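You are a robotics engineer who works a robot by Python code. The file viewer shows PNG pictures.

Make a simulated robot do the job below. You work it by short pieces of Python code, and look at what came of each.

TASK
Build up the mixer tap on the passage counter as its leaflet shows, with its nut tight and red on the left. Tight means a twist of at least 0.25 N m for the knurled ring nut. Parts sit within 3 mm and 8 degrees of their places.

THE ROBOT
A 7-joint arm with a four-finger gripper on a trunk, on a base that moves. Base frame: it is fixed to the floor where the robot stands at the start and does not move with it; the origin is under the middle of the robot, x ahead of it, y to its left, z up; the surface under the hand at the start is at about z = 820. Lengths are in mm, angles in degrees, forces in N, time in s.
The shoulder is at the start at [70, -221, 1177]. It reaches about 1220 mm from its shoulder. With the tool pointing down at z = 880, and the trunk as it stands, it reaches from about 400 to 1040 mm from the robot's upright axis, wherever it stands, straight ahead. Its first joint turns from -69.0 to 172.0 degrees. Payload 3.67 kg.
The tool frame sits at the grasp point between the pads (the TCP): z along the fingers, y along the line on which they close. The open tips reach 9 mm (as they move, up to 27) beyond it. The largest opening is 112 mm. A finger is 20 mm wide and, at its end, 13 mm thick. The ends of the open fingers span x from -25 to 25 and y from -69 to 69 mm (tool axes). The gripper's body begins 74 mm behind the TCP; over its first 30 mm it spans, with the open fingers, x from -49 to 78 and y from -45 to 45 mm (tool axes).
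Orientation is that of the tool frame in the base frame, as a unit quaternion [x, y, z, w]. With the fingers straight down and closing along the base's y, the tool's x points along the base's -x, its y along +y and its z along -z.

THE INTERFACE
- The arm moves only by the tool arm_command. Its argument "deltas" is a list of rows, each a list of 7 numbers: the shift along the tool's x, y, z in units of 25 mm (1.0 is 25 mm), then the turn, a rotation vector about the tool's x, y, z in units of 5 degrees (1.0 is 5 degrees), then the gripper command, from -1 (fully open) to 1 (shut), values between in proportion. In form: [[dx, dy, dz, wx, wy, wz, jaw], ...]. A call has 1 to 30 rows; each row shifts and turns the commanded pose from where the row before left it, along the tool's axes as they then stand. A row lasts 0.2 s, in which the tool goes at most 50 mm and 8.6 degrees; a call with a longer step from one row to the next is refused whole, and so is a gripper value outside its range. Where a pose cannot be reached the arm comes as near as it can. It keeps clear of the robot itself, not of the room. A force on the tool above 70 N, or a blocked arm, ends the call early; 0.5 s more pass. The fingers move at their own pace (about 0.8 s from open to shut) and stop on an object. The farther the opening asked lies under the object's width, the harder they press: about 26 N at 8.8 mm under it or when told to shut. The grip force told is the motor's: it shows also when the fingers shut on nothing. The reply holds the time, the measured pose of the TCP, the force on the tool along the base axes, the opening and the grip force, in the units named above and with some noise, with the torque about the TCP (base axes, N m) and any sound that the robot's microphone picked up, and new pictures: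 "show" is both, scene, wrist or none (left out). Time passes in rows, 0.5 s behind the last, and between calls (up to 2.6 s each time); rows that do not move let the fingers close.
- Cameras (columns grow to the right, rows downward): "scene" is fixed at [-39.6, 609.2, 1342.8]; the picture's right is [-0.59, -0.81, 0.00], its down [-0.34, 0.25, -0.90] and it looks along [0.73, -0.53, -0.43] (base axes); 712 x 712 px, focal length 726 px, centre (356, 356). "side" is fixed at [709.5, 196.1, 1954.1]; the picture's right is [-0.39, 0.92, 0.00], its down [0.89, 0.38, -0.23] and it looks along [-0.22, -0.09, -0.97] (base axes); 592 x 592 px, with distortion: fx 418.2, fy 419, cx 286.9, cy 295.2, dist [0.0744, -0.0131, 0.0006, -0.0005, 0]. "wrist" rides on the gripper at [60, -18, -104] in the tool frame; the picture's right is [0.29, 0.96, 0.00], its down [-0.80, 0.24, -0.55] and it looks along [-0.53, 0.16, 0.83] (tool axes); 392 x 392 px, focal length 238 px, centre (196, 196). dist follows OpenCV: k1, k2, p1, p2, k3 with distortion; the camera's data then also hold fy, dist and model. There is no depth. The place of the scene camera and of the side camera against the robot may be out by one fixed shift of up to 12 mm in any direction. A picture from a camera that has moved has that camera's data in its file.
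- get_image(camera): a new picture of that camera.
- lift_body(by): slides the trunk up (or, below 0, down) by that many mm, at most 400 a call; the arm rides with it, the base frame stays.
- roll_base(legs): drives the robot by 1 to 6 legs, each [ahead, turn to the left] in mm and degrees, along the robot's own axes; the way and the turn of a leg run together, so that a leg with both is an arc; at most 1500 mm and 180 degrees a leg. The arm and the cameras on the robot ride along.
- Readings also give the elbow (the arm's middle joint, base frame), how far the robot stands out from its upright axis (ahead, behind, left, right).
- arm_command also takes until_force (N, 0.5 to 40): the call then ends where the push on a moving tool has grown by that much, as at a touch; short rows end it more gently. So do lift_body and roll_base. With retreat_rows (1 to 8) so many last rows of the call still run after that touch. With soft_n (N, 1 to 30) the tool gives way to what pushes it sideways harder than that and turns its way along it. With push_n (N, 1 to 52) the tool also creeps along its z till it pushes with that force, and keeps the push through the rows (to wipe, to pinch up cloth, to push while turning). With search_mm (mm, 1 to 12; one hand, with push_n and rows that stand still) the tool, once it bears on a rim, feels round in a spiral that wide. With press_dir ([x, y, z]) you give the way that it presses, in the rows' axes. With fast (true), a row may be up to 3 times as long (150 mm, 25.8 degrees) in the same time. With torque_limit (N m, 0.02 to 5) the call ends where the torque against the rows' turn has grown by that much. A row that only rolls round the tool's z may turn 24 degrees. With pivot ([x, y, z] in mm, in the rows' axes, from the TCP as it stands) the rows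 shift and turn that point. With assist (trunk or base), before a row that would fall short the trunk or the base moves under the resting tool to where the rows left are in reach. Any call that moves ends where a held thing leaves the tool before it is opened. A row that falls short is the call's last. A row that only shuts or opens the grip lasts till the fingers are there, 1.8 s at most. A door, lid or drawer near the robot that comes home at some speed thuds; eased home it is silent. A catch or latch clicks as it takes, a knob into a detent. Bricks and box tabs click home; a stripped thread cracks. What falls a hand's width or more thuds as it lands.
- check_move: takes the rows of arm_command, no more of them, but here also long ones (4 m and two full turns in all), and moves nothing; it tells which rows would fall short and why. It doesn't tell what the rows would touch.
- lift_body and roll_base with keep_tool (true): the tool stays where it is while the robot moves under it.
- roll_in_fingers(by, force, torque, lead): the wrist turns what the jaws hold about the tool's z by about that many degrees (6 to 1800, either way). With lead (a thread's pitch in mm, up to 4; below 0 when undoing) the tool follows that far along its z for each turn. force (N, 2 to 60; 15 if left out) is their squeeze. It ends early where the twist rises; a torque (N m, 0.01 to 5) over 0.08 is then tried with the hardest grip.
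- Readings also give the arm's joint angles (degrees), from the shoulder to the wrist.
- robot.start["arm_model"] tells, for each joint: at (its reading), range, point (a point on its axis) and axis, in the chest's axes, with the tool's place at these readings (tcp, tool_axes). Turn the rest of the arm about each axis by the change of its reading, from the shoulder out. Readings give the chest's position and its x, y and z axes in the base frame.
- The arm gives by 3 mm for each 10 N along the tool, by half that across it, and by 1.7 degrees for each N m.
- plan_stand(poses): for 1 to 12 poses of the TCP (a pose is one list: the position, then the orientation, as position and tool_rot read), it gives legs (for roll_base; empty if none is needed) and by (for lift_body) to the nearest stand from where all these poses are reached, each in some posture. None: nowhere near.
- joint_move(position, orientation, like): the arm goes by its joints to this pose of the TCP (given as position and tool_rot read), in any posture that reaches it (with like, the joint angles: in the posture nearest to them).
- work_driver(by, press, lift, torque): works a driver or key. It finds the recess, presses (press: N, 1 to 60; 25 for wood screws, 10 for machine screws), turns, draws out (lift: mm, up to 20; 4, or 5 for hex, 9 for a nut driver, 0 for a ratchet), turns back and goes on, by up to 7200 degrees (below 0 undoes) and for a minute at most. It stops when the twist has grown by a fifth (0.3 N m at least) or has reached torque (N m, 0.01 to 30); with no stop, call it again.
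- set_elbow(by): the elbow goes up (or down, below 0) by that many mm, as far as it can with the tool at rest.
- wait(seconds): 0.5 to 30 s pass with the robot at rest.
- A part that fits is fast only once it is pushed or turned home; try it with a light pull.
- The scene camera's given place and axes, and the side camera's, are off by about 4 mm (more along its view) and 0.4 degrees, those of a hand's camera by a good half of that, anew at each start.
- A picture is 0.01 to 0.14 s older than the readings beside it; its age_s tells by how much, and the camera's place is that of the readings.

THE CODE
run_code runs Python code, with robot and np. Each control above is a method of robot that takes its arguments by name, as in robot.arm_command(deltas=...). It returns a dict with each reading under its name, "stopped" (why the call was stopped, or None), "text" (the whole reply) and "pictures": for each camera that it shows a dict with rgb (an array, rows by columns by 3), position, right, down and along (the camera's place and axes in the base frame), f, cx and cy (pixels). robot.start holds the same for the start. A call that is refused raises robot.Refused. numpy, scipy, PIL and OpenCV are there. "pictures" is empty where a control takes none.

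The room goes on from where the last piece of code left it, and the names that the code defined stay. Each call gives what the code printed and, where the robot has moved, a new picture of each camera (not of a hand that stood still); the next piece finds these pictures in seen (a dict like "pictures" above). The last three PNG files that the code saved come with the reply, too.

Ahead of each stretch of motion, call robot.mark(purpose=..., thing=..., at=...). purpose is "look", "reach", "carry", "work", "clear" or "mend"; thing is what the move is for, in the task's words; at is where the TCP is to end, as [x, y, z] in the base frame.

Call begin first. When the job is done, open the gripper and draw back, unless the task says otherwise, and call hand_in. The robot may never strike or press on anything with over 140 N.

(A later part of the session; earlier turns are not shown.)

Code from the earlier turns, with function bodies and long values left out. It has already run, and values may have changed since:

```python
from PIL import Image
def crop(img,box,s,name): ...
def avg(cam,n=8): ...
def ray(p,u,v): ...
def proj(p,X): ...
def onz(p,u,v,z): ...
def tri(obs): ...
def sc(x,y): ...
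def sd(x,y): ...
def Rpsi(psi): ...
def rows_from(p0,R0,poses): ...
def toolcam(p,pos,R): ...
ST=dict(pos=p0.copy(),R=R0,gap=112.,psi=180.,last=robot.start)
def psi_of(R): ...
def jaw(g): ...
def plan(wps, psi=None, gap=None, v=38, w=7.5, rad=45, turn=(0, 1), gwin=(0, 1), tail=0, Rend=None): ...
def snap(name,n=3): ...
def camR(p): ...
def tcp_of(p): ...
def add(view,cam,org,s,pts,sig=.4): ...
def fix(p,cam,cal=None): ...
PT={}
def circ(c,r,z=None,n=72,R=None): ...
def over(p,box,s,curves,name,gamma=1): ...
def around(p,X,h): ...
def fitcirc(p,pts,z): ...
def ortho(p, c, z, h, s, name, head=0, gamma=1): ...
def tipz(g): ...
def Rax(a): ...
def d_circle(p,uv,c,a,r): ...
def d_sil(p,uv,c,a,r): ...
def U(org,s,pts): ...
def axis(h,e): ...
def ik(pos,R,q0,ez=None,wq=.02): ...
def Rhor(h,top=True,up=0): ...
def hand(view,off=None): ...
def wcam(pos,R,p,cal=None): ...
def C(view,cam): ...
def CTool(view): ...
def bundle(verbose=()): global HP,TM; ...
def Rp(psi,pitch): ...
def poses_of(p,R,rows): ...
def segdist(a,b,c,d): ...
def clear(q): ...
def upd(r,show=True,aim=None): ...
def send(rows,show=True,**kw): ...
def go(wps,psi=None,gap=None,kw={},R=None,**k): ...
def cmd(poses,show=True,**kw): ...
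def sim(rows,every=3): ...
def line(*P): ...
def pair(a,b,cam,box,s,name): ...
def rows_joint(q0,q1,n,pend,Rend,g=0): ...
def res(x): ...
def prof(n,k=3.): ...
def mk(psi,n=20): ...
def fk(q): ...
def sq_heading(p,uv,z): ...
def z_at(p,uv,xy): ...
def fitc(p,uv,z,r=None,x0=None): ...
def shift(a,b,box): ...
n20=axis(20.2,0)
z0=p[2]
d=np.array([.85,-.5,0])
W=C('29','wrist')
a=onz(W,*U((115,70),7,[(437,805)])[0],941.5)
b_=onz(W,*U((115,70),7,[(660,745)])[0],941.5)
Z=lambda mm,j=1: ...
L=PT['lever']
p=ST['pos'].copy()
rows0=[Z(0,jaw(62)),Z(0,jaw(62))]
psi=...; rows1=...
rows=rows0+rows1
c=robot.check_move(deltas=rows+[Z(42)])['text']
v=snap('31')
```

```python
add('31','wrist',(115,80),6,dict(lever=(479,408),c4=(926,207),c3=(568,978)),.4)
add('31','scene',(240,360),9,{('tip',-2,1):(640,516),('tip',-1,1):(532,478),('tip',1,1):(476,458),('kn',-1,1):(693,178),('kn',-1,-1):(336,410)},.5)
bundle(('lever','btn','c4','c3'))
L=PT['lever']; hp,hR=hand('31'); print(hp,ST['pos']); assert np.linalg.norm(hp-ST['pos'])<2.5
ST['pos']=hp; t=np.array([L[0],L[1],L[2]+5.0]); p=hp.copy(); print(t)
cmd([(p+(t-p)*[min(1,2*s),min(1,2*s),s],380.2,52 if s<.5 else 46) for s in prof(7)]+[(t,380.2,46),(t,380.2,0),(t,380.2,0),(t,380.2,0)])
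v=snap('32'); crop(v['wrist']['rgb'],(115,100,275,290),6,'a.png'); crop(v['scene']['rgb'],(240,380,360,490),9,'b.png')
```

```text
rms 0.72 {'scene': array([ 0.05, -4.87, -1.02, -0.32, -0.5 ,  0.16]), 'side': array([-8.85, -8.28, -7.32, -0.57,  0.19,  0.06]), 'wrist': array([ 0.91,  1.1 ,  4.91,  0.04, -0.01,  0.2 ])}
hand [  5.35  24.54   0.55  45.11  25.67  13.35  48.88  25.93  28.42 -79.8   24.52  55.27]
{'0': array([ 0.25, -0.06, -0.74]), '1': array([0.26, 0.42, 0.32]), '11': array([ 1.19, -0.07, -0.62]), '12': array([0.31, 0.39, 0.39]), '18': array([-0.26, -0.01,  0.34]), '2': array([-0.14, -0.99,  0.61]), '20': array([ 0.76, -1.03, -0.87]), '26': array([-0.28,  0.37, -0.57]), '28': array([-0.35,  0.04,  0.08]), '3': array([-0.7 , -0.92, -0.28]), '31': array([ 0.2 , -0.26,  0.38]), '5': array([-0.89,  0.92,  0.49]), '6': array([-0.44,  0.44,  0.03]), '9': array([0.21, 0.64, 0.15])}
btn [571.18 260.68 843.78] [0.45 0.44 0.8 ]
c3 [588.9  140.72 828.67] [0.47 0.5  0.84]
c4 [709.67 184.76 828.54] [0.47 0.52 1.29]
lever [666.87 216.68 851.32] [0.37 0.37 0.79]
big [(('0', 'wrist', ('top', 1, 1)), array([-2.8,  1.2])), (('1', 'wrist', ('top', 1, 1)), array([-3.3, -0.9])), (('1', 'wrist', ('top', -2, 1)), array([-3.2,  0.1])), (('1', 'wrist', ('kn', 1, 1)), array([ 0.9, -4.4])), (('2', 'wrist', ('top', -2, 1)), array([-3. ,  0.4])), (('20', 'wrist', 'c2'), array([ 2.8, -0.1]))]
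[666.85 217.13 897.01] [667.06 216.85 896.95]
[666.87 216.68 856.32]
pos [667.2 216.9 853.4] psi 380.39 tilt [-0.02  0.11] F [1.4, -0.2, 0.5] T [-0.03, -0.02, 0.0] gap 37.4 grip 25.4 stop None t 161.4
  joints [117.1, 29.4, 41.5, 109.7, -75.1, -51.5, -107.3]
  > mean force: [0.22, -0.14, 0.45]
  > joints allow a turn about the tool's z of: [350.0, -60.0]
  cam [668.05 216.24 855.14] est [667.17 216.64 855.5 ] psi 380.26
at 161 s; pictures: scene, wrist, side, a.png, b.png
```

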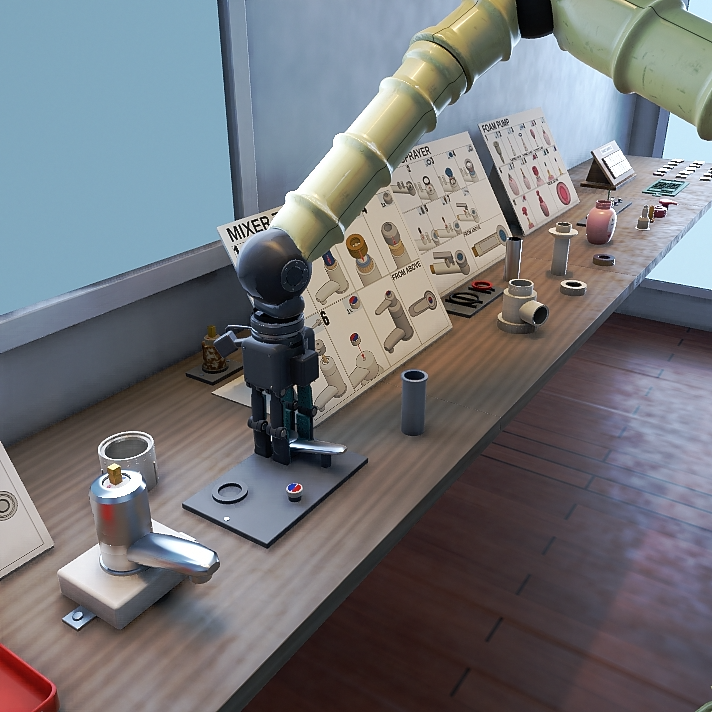

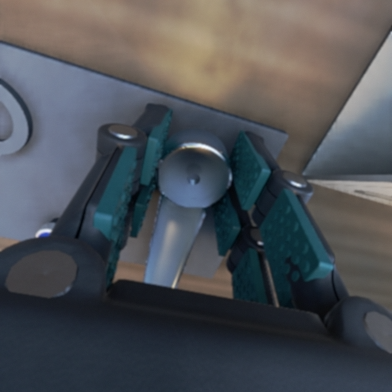

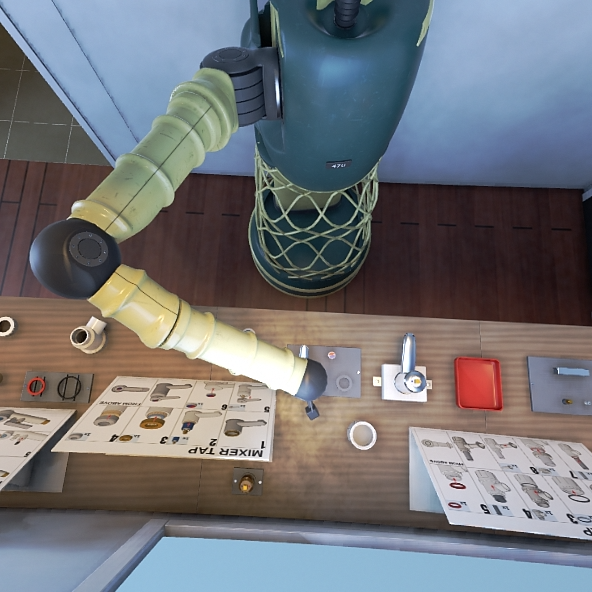

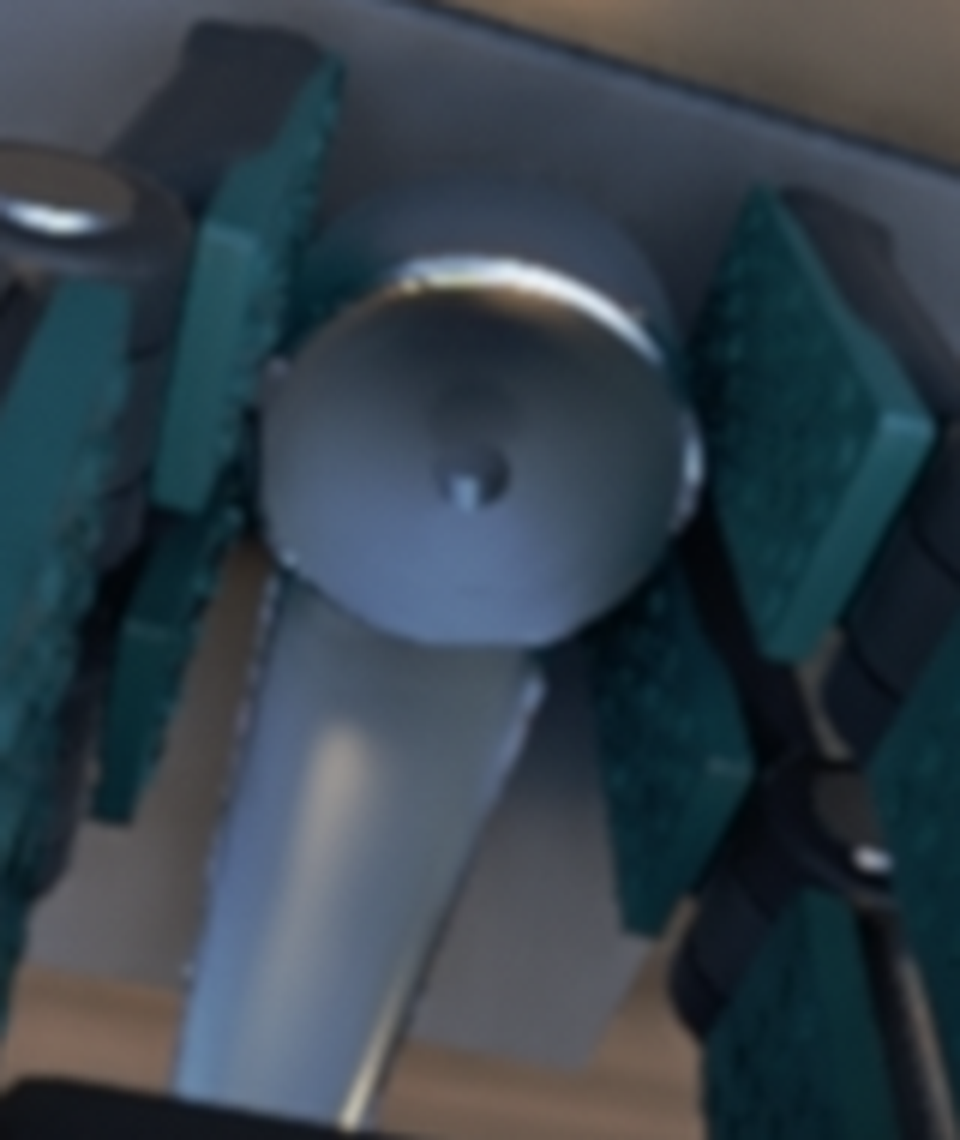

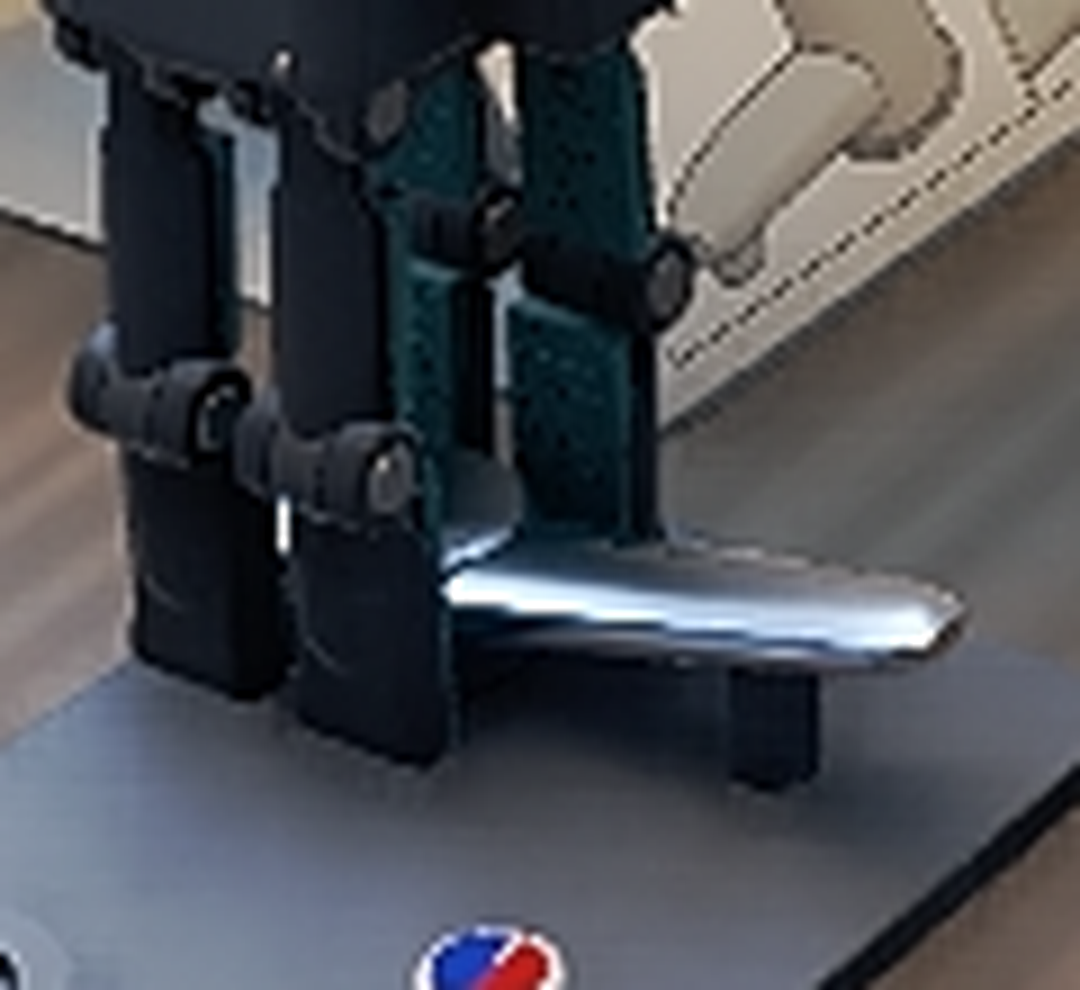

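```python
TAP=np.array([562.2,459.6,927.0])
robot.mark(purpose='carry',thing='lever handle onto the stem',at=[562.2,459.6,973])
args=dict(wps=[[666.9,216.7,915],[TAP[0]+22,TAP[1]-50,1012],[TAP[0],TAP[1],1015],[TAP[0],TAP[1],996]],psi=379.6,v=30,rad=40)
rows,_,_=plan(**args); sim(rows,4); c=robot.check_move(deltas=rows)['text']; print(c); assert c.startswith('every')
go(**args)
v=snap('33'); crop(v['wrist']['rgb'],(115,70,275,290),5.5,'a.png'); crop(v['scene']['rgb'],(60,410,220,530),8,'b.png')
```

```text
[659. 235. 922.] [ 122.   29.   45.  110.  -70.  -56. -108.] 0.0 [ 639. -172. 1400.] leaflet 104 pipe 197
[618. 331. 973.] [ 122.   20.   51.  105.  -64.  -60. -105.] 0.0 [ 622.  -93. 1422.] leaflet 211 pipe 296
[ 575.  432. 1013.] [ 122.   11.   56.   96.  -58.  -64. -103.] 0.0 [ 596.   -8. 1431.] leaflet 321 pipe 406
[562. 460. 996.] [ 120.    7.   57.   94.  -58.  -63. -102.] 0.0 [ 590.   23. 1419.] leaflet 342 pipe 430
every row is in reach
15 rows; aim [562.2 459.6 996. ] 379.6
pos [563.6 460.  996.4] psi 379.81 tilt [-0.02  0.11] F [0.2, -0.1, -2.4] T [0.03, -0.05, 0.0] gap 37.4 grip 25.4 stop None t 164.8
  joints [119.6, 7.6, 56.5, 93.8, -58.8, -62.7, -102.0]
  > joints allow a turn about the tool's z of: [180.0, -70.0]
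  cam [563.   461.12 996.4 ] est [562.64 459.98 996.16] psi 379.69
at 165 s; pictures: scene, wrist, side, a.png, b.png
```

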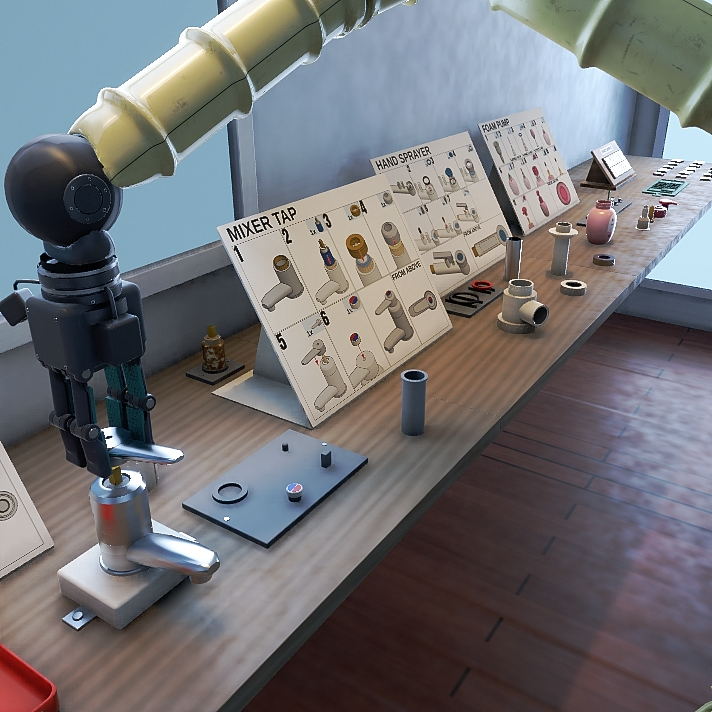

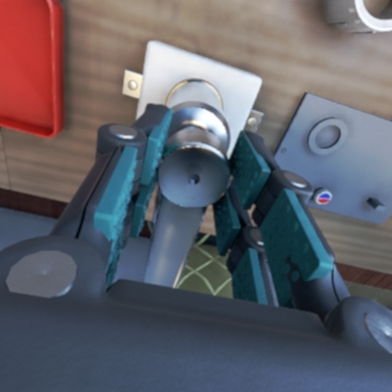

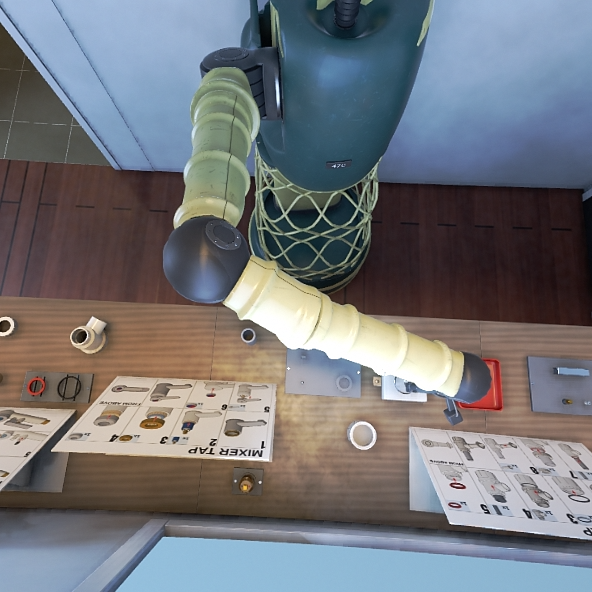

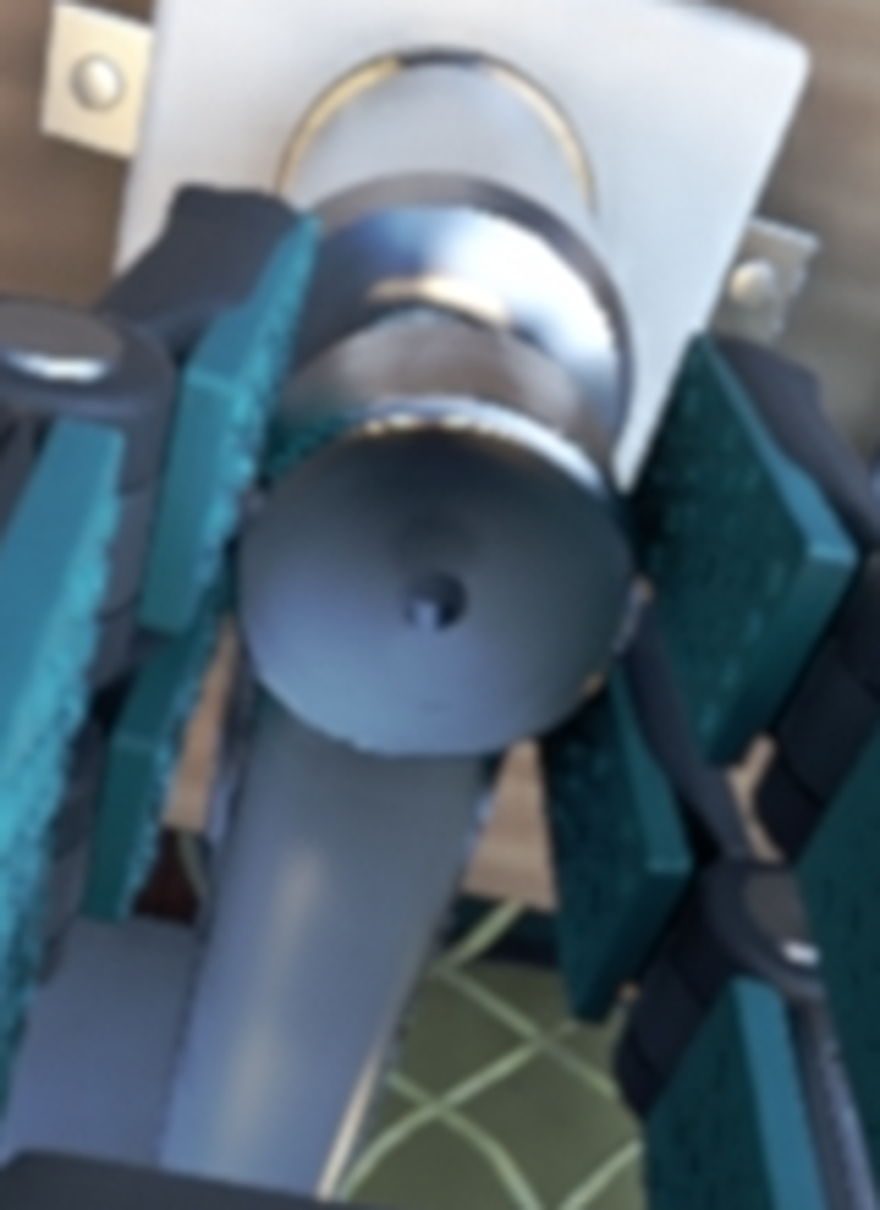

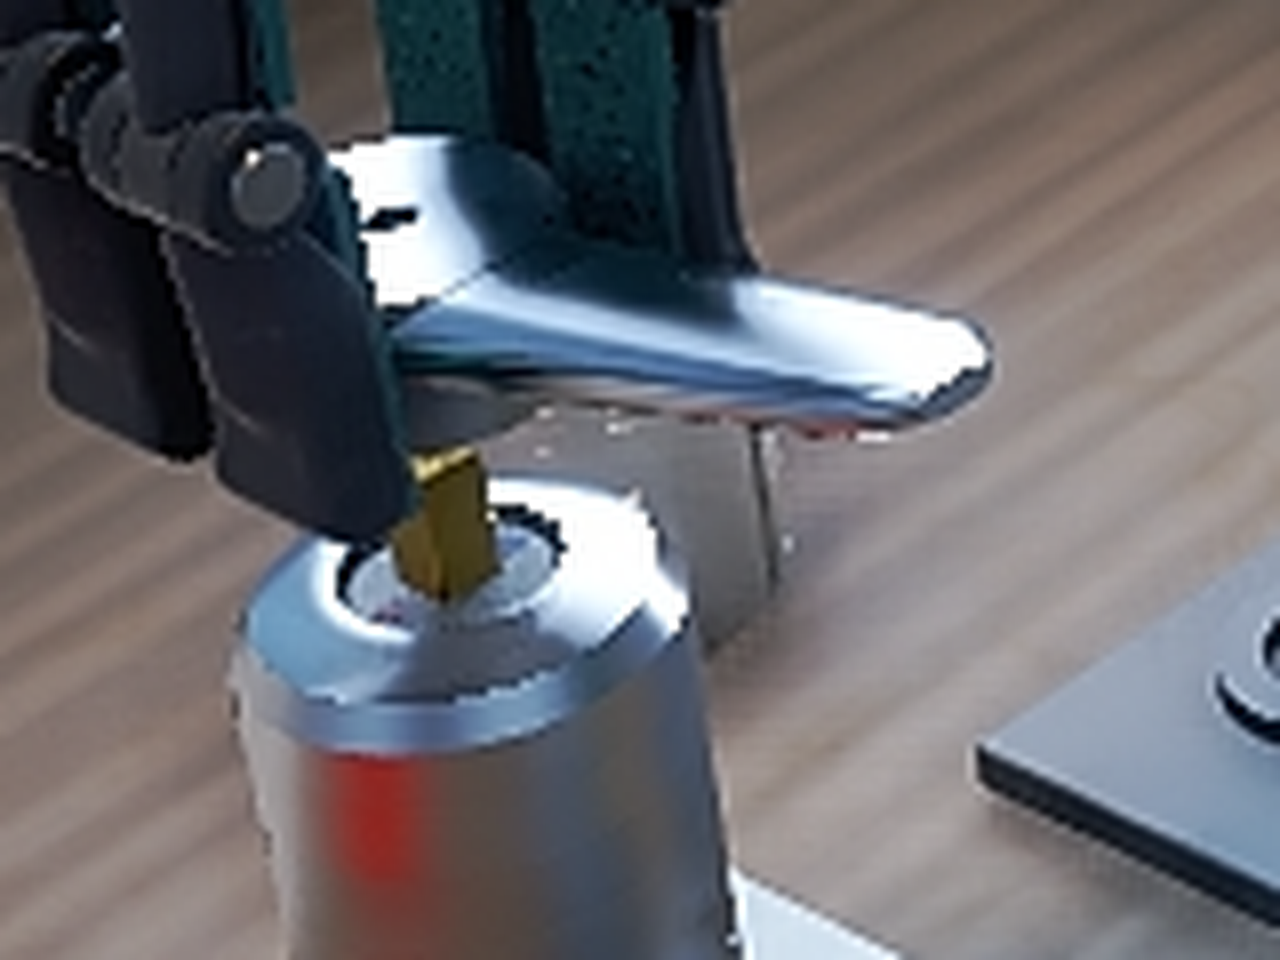

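```python
add('29','wrist',(115,70),7,dict(stemF=(547,908),redF=(437,805),blueF=(660,745),bolt1=(1073,163)),.35)
add('29','wrist',(0,0),1,dict(c1=(318.5,11.5),c2=(321.5,164.5),scr=(330.5,98.5)),.8)
add('29','scene',(60,430),10,{'stemF':(541,368),('kn',-1,-1):(85,505),('kn',-1,1):(978,320),('tip',-2,-1):(332,908),('tip',-2,1):(905,768)},.35)
add('25','wrist',(140-115,100),6,dict(blueF=(1095,439),stemF=(1005,603)),.4)
add('25','wrist',(0,0),1,dict(bolt1=(265,69.5),scr=(335.5,56)),.8)
add('22','wrist',(120,70),7,dict(stemF=(527,868),blueF=(424,680)),.5)
add('22','wrist',(0,0),1,dict(bolt1=(127,71),c1=(60,88)),.8)
add('22','scene',(60,430),10,{('kn',1,1):(527,494),('kn',1,-1):(962,80),('tip',2,-1):(925,578)},.4)
add('33','wrist',(115,70),5.5,dict(hub33=(435,601),bolt2=(97,82),bolt1=(757,282)),.35)
add('33','wrist',(0,0),1,dict(btn=(323.5,196.5),c1=(306.5,93)),.7)
add('33','scene',(60,410),8,{'hub33':(388,217),('kn',-1,-1):(269,186)},.35)
bundle(('hub33','stemF','blueF'))
hp,hR=hand('33'); print('hand',hp,ST['pos'],'hub in tool',hR.inv().apply(PT['hub33']-hp))
W=C('33','wrist'); W29=C('29','wrist')
c29=fitc(W29,U((115,70),7,[(555,385),(420,410),(300,485),(690,412),(800,475),(870,570)]),935,None,TAP); print('cap edge 29',c29)
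print('cap edge 33',fitc(W,U((115,70),5.5,[(435,171),(370,181),(320,205),(510,187),(580,240),(625,320),(632,400)]),935,c29[2],TAP))
ortho(W,hp-25*n20,PT['hub33'][2],50,9,'a.png',19.5)
```

```text
rms 0.77 {'scene': array([-0.89, -5.82, -0.88, -0.39, -0.44,  0.16]), 'side': array([-9.47, -8.14, -7.46, -0.56,  0.23,  0.06]), 'wrist': array([ 1.02,  0.83,  5.21,  0.02, -0.05,  0.23])}
hand [  5.35  24.53   0.5   45.15  25.93  13.15  49.1   26.04  28.36 -79.44  24.89  54.96]
{'0': array([ 0.19,  0.04, -0.96]), '1': array([0.34, 0.51, 0.49]), '11': array([ 1.16, -0.03, -0.55]), '12': array([0.17, 0.64, 0.89]), '18': array([-0.4 , -0.12,  0.07]), '2': array([ 0.05, -0.88,  0.79]), '20': array([ 1.11, -0.85, -0.59]), '22': array([1.  , 0.49, 0.05]), '25': array([-0.64, -0.64, -0.06]), '26': array([-0.28,  0.44, -0.7 ]), '28': array([-0.03,  0.16,  0.33]), '29': array([-0.79,  0.18, -0.58]), '3': array([-0.54, -0.78, -0.16]), '31': array([ 0.28, -0.16,  0.4 ]), '33': array([-0.38, -1.37, -0.22]), '5': array([-0.9 ,  1.1 ,  0.31]), '6': array([-0.33,  0.5 ,  0.07]), '9': array([0.28, 0.55, 0.22])}
blueF [565.23 452.18 941.21] [0.39 0.33 0.71]
hub33 [562.43 459.66 991.5 ] [0.49 0.39 0.65]
stemF [562.54 460.14 958.37] [0.38 0.32 0.6 ]
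big [(('0', 'wrist', ('top', 1, 1)), array([-2.9,  1.2])), (('1', 'wrist', ('top', 1, 1)), array([-3.5, -0.9])), (('1', 'wrist', ('top', -2, 1)), array([-3.3,  0.1])), (('1', 'wrist', ('kn', 1, 1)), array([ 1. , -4.8])), (('2', 'wrist', ('top', -2, 1)), array([-3.1,  0.4])), (('22', 'scene', ('tip', 2, -1)), array([ 3.9, -1.5]))]
hand [562.62 459.74 996.18] [562.64 459.98 996.16] hub in tool [-0.21  0.03  4.68]
cap edge 29 [562.95 459.64  25.64]
cap edge 33 [561.81 460.19]
at 165 s; pictures: a.png
```

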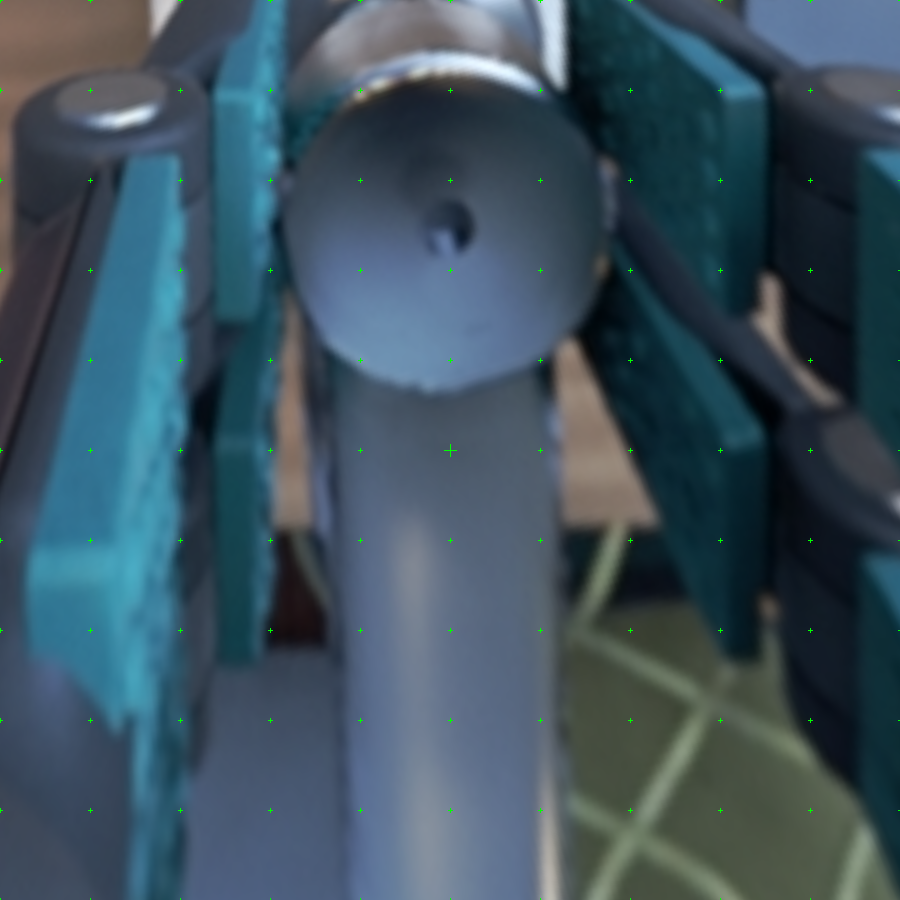

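```python
p=ST['pos'].copy(); z0=p[2]; d=np.array([-.2,.45,0]); R=ST['R']
cmd([(p+d*min(1,h/5)-[0,0,h],R,0) for h in [1.5,4,7,9,10,11,12,13.5,15.5,18,20,22,23.5,25,26.5,28]],until_force=5); print('down',z0-ST['pos'][2])
v=snap('34'); pair('33','34','wrist',(135,80,255,250),6,'a.png'); crop(v['scene']['rgb'],(60,420,220,540),8,'b.png')
```

```text
pos [562.1 459.7 970.4] psi 379.81 tilt [ 0.15 -0.21] F [-2.0, 0.5, -2.4] T [-0.16, -0.06, -0.04] gap 37.4 grip 25.9 stop stopped in row 16: the force on the tool changed by as much as was asked; the commanded pose now lies on the row's line, as far along as the tool got t 168.7
  joints [118.5, 6.7, 55.1, 93.8, -59.6, -61.0, -101.5]
  > joints allow a turn about the tool's z of: [180.0, -70.0]
  > heard: snap
  > stopped in row 16: the force on the tool changed by as much as was asked; the commanded pose now lies on the row's line, as far along as the tool got
  cam [562.13 460.19 971.54] est [562.12 459.95 970.97] psi 379.75
down 25.191761991321187
at 169 s; pictures: scene, wrist, side, a.png, b.png
```

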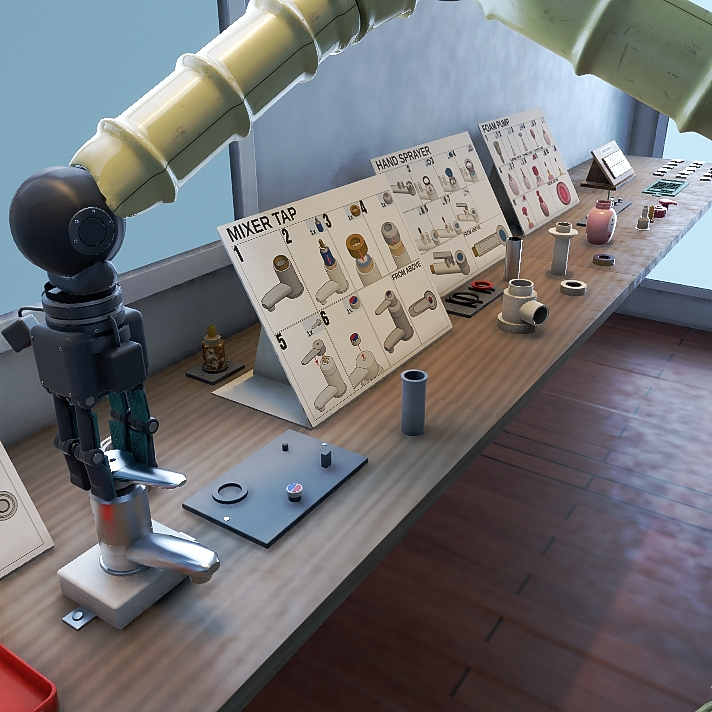

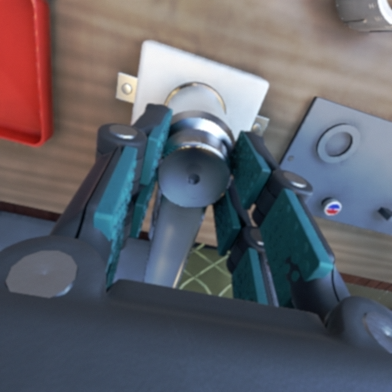

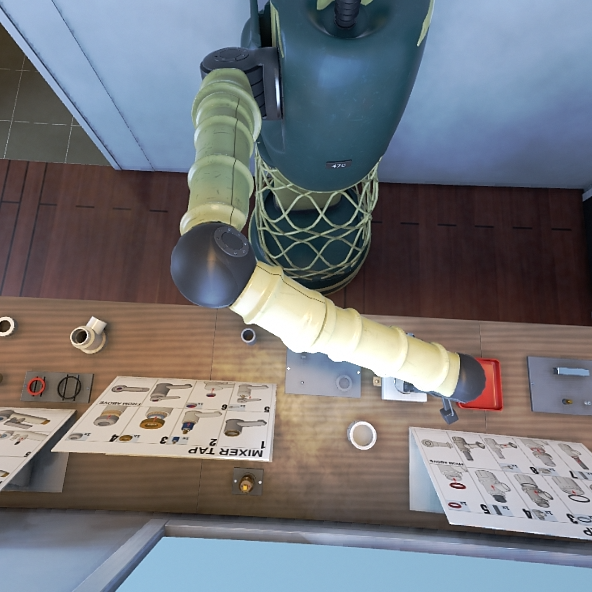

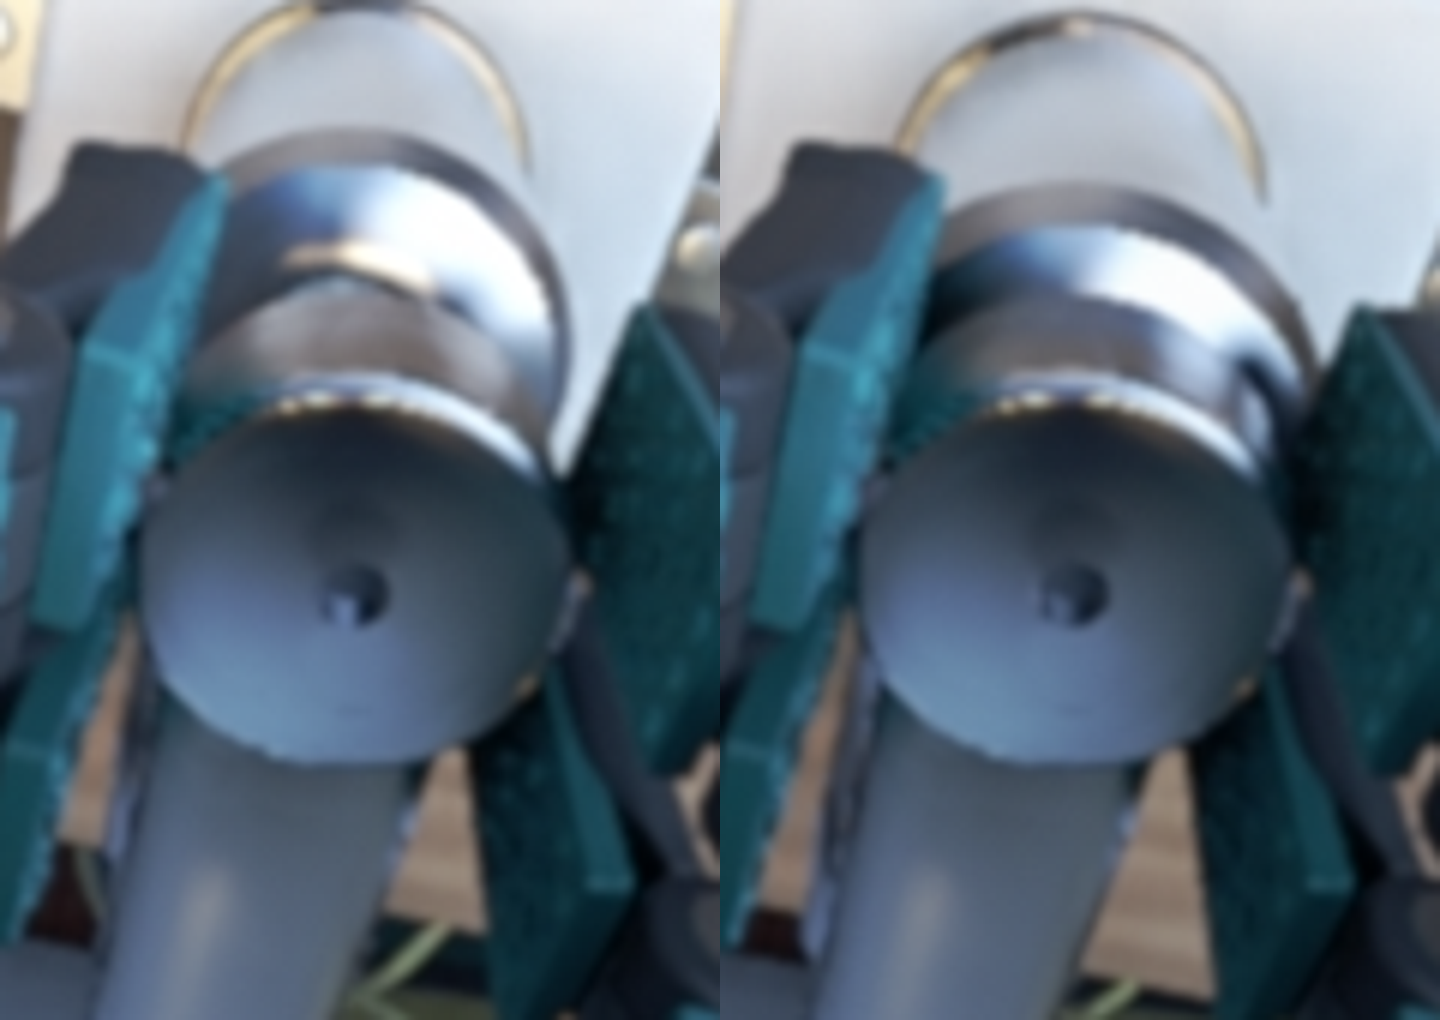

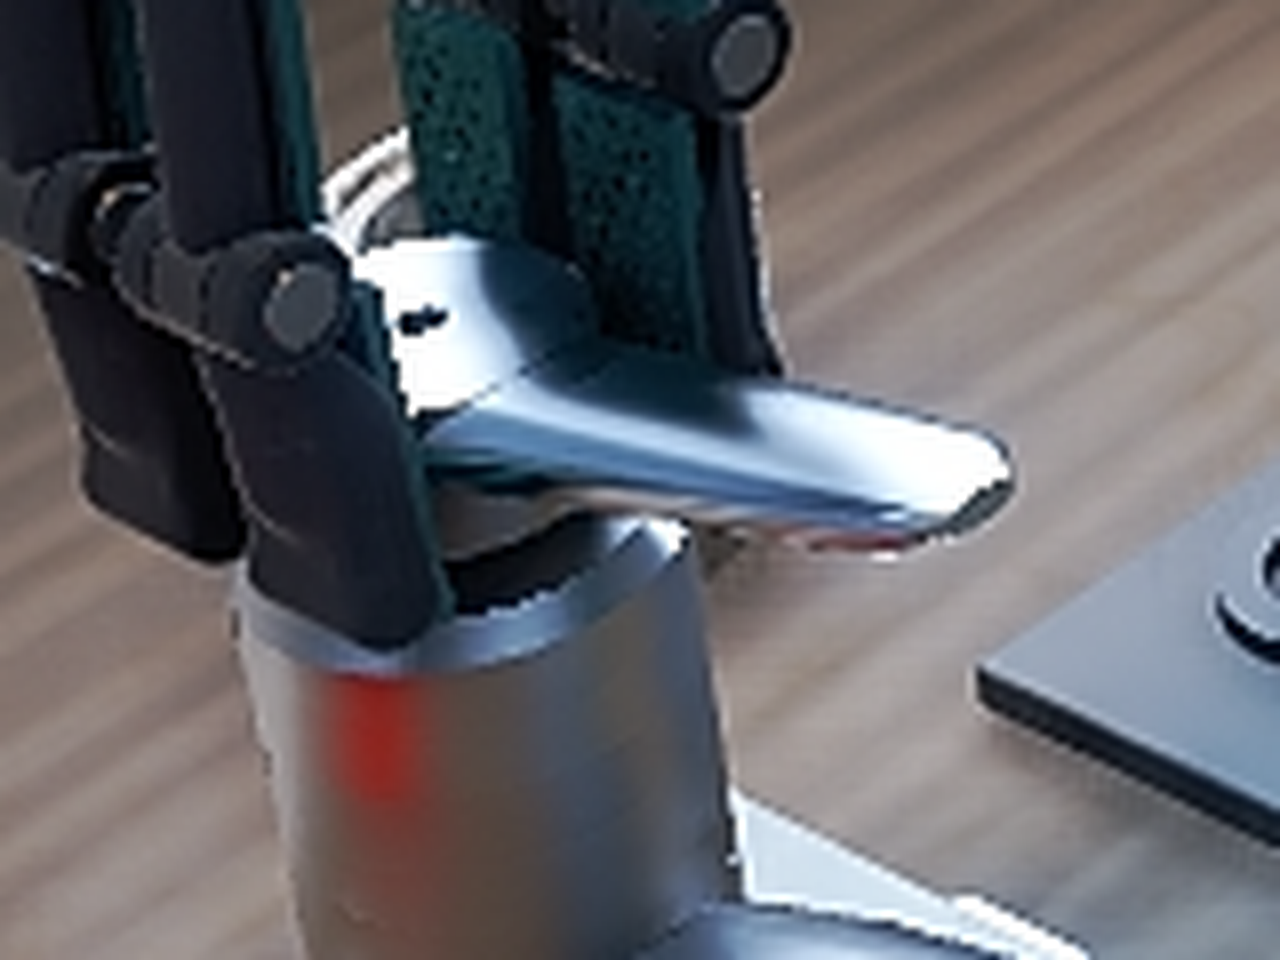

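```python
robot.mark(purpose='work',thing='lever handle, pressed home and checked',at=[562.2,460,971])
send([Z(2.2),Z(2.2),Z(0),Z(0),Z(0)])
send([Z(-2.7),Z(-2.7),Z(0),Z(0),Z(0)])
v=snap('35'); pair('34','35','scene',(75,435,195,525),6,'a.png')
B=PT['btn']; print(B)
ims=[ortho(C(k,'wrist'),B,B[2],12,15,None,27) for k in ('1','5','33')]+[ortho(C('0','scene'),B,B[2],12,15,None,27)]
Image.fromarray(np.hstack([np.array(i) for i in ims])).save('b.png')
def red_heading(p,c,r=6.5):
    im=np.array(ortho(p,np.array(c)+[0,0,0],c[2],9.9,15,None,0)).astype(float); n=im.shape[0]; g=(np.arange(n)+.5)/15-9.9; A,Bv=np.meshgrid(g,g); X=-Bv;Y=-A
    w=im[...,0]-im[...,2]; m=np.hypot(X,Y)<r+2; hi,lo=np.percentile(w[m],[90,10]); mid=(hi+lo)/2
    Rm=m&(w>mid+.45*(hi-mid)); Bm=m&(w<mid-.45*(mid-lo))
    return np.degrees(np.arctan2(Y[Rm].mean()-Y[Bm].mean(),X[Rm].mean()-X[Bm].mean()))%360,np.array([X[Rm].mean()+X[Bm].mean(),Y[Rm].mean()+Y[Bm].mean()])/2
for k in ('1','5','33','34'): print(k,red_heading(C(k,'wrist'),B))
S=C('35','scene'); over(S,around(S,B-[0,0,7],15),36,[circ(B,9.5),circ(B,9.5,B[2]-7),circ(B,7.5,828.6)],'c.png')
```

```text
pos [562.1 459.7 970.4] psi 379.81 tilt [ 0.15 -0.21] F [-2.1, -0.1, 8.2] T [-0.22, -0.05, -0.02] gap 37.4 grip 26.1 stop None t 169.7
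  joints [118.5, 6.7, 55.1, 93.7, -59.6, -61.0, -101.6]
  > mean force: [-0.99, -0.14, 7.03]
  > joints allow a turn about the tool's z of: [180.0, -70.0]
  cam [562.14 460.21 971.53] est [562.12 459.96 970.96] psi 379.75
pos [562.1 459.7 970.4] psi 379.81 tilt [ 0.02 -0.11] F [-2.1, -0.8, -4.3] T [-0.09, -0.06, -0.02] gap 37.4 grip 25.7 stop None t 170.8
  joints [118.6, 6.7, 55.1, 93.8, -59.5, -60.9, -101.5]
  > mean force: [-1.87, 0.08, -4.52]
  > joints allow a turn about the tool's z of: [180.0, -70.0]
  cam [562.19 460.15 971.54] est [562.15 459.93 970.97] psi 379.75
[571.23 261.   843.29]
1 (np.float64(208.80087615020057), array([-0.47,  0.6 ]))
5 (np.float64(209.8810803112266), array([-0.66, -0.18]))
33 (np.float64(205.01118276390838), array([-0.8 , -0.99]))
34 (np.float64(207.7274591643325), array([-1.22, -0.93]))
at 171 s; pictures: scene, wrist, side, a.png, b.png, c.png
```

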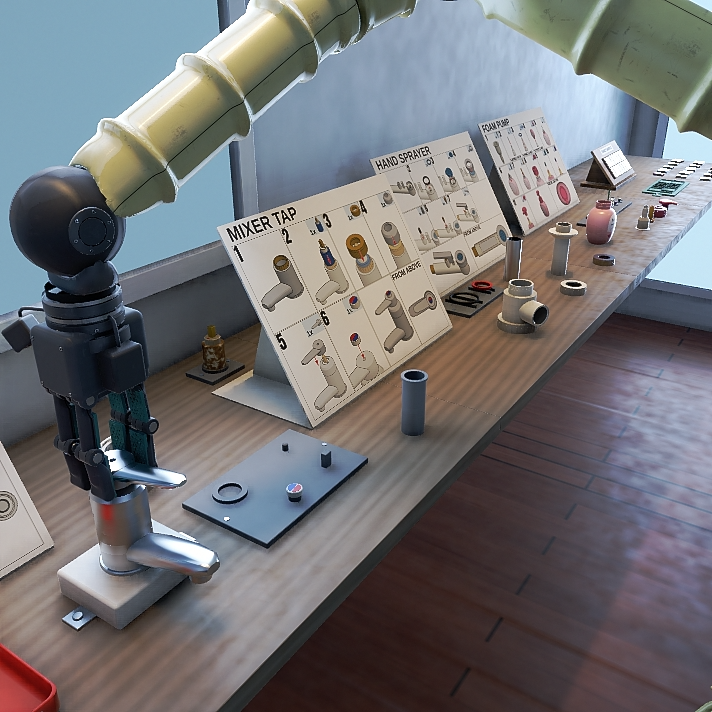

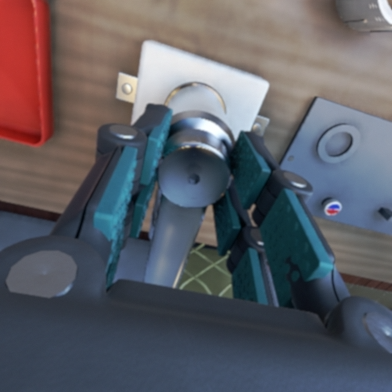

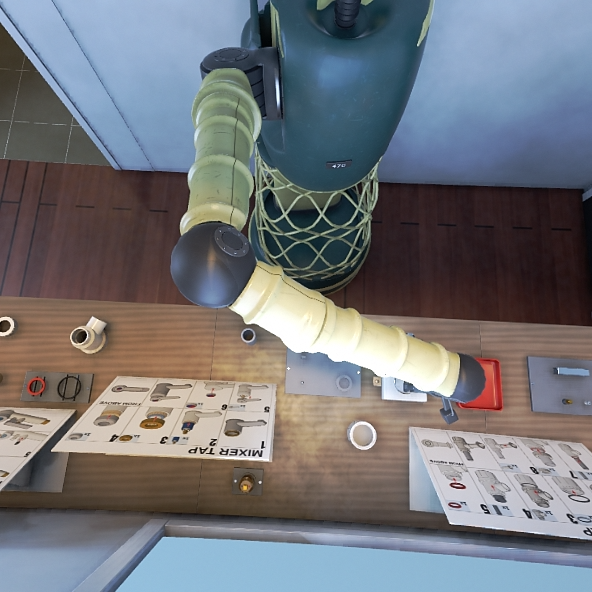

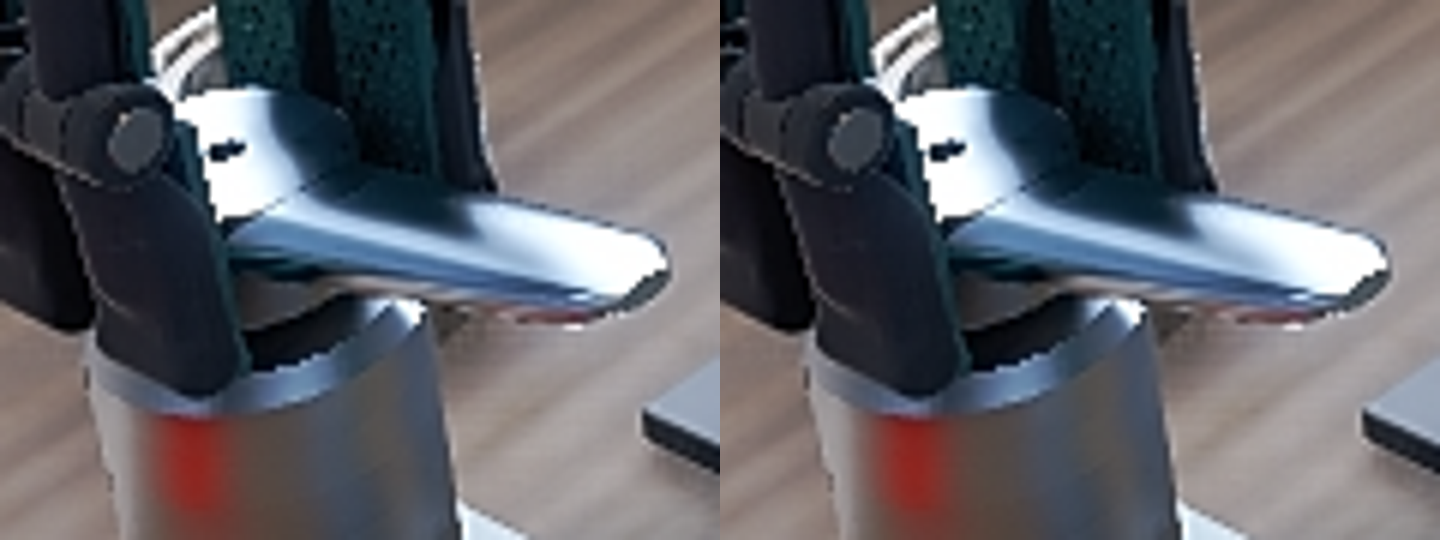

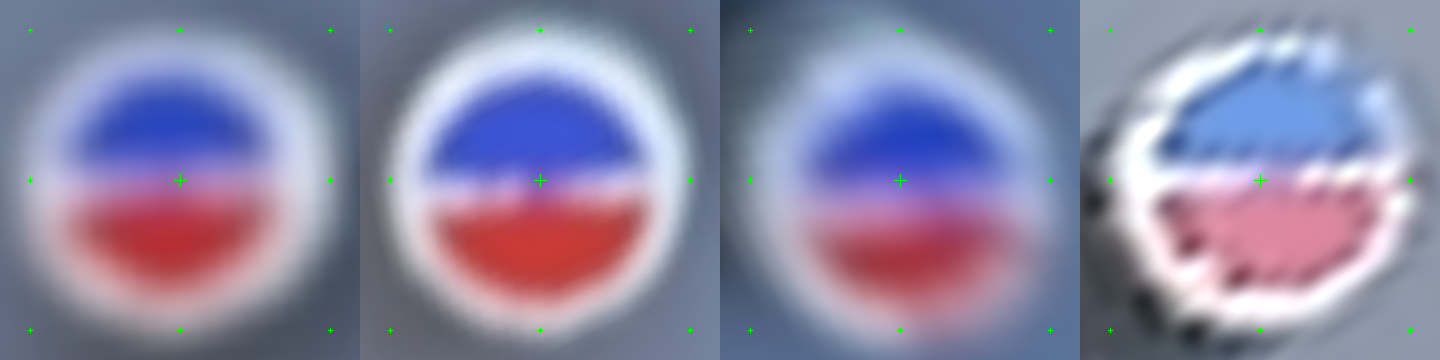

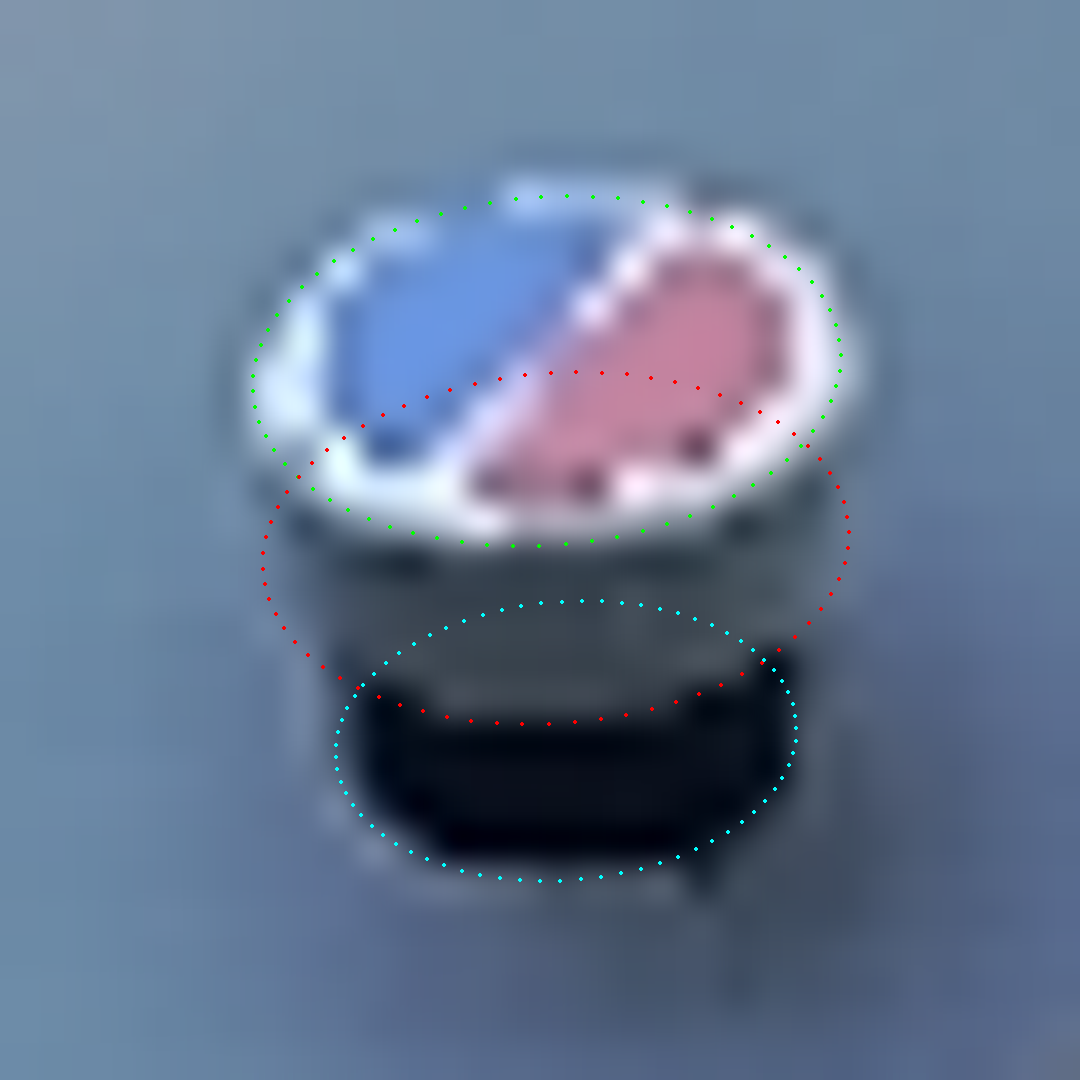

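```python
robot.mark(purpose='reach',thing='red and blue button',at=[float(B[0]),float(B[1]),861])
p=ST['pos'].copy(); ST['pos']=p+[0,0,1]
rows0=[Z(0,jaw(47)),Z(0,jaw(47))]; ST['gap']=47
rows1,psi,gap=plan([[p[0],p[1],1025],[565,380,1005],[B[0],B[1],935],[B[0],B[1],884]],psi=380,gap=30,v=32,gwin=(.4,.8),rad=30)
rows=rows0+rows1; q=sim(rows,2); c=robot.check_move(deltas=rows+[Z(25)])['text']; print(c); assert c.startswith('every')
ST['psi']=psi; send(rows)
v=snap('36'); crop(v['wrist']['rgb'],(145,95,255,205),10,'a.png'); crop(v['scene']['rgb'],(245,410,345,515),10,'b.png'); crop(v['scene']['rgb'],(70,435,230,595),7,'c.png')
```

```text
[562. 460. 972.] [ 119.    7.   55.   94.  -59.  -61. -102.] 0.0 [ 592.   31. 1409.] leaflet 331 pipe 426
[562. 460. 992.] [ 120.    7.   56.   94.  -58.  -63. -102.] 0.0 [ 589.   25. 1419.] leaflet 342 pipe 430
[ 563.  424. 1016.] [ 123.   11.   56.   98.  -58.  -63. -102.] 0.0 [ 592.  -12. 1439.] leaflet 323 pipe 400
[566. 366. 996.] [ 124.   16.   53.  106.  -61.  -60. -101.] 0.0 [ 603.  -57. 1443.] leaflet 276 pipe 340
[568. 313. 966.] [124.  20.  50. 112. -65. -57. -99.] 0.0 [ 613.  -94. 1439.] leaflet 232 pipe 281
[571. 266. 929.] [124.  23.  46. 117. -70. -53. -98.] 0.0 [ 622. -123. 1430.] leaflet 192 pipe 229
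[571. 261. 889.] [121.  22.  44. 117. -73. -50. -96.] 0.0 [ 630. -111. 1411.] leaflet 178 pipe 223
[571. 261. 884.] [121.  22.  44. 117. -74. -50. -95.] 0.0 [ 631. -108. 1408.] leaflet 176 pipe 223
every row is in reach
pos [569.4 260.8 885. ] psi 379.92 tilt [-0.04  0.23] F [0.1, 0.1, 0.0] T [0.0, 0.03, 0.01] gap 30.0 grip 0.1 stop None t 175.2
  joints [121.3, 21.7, 43.0, 116.6, -73.8, -48.7, -95.1]
  > joints allow a turn about the tool's z of: [280.0, -80.0]
  cam [570.09 260.39 882.97] est [570.64 260.84 883.99] psi 379.94
at 175 s; pictures: scene, wrist, side, a.png, b.png, c.png
```

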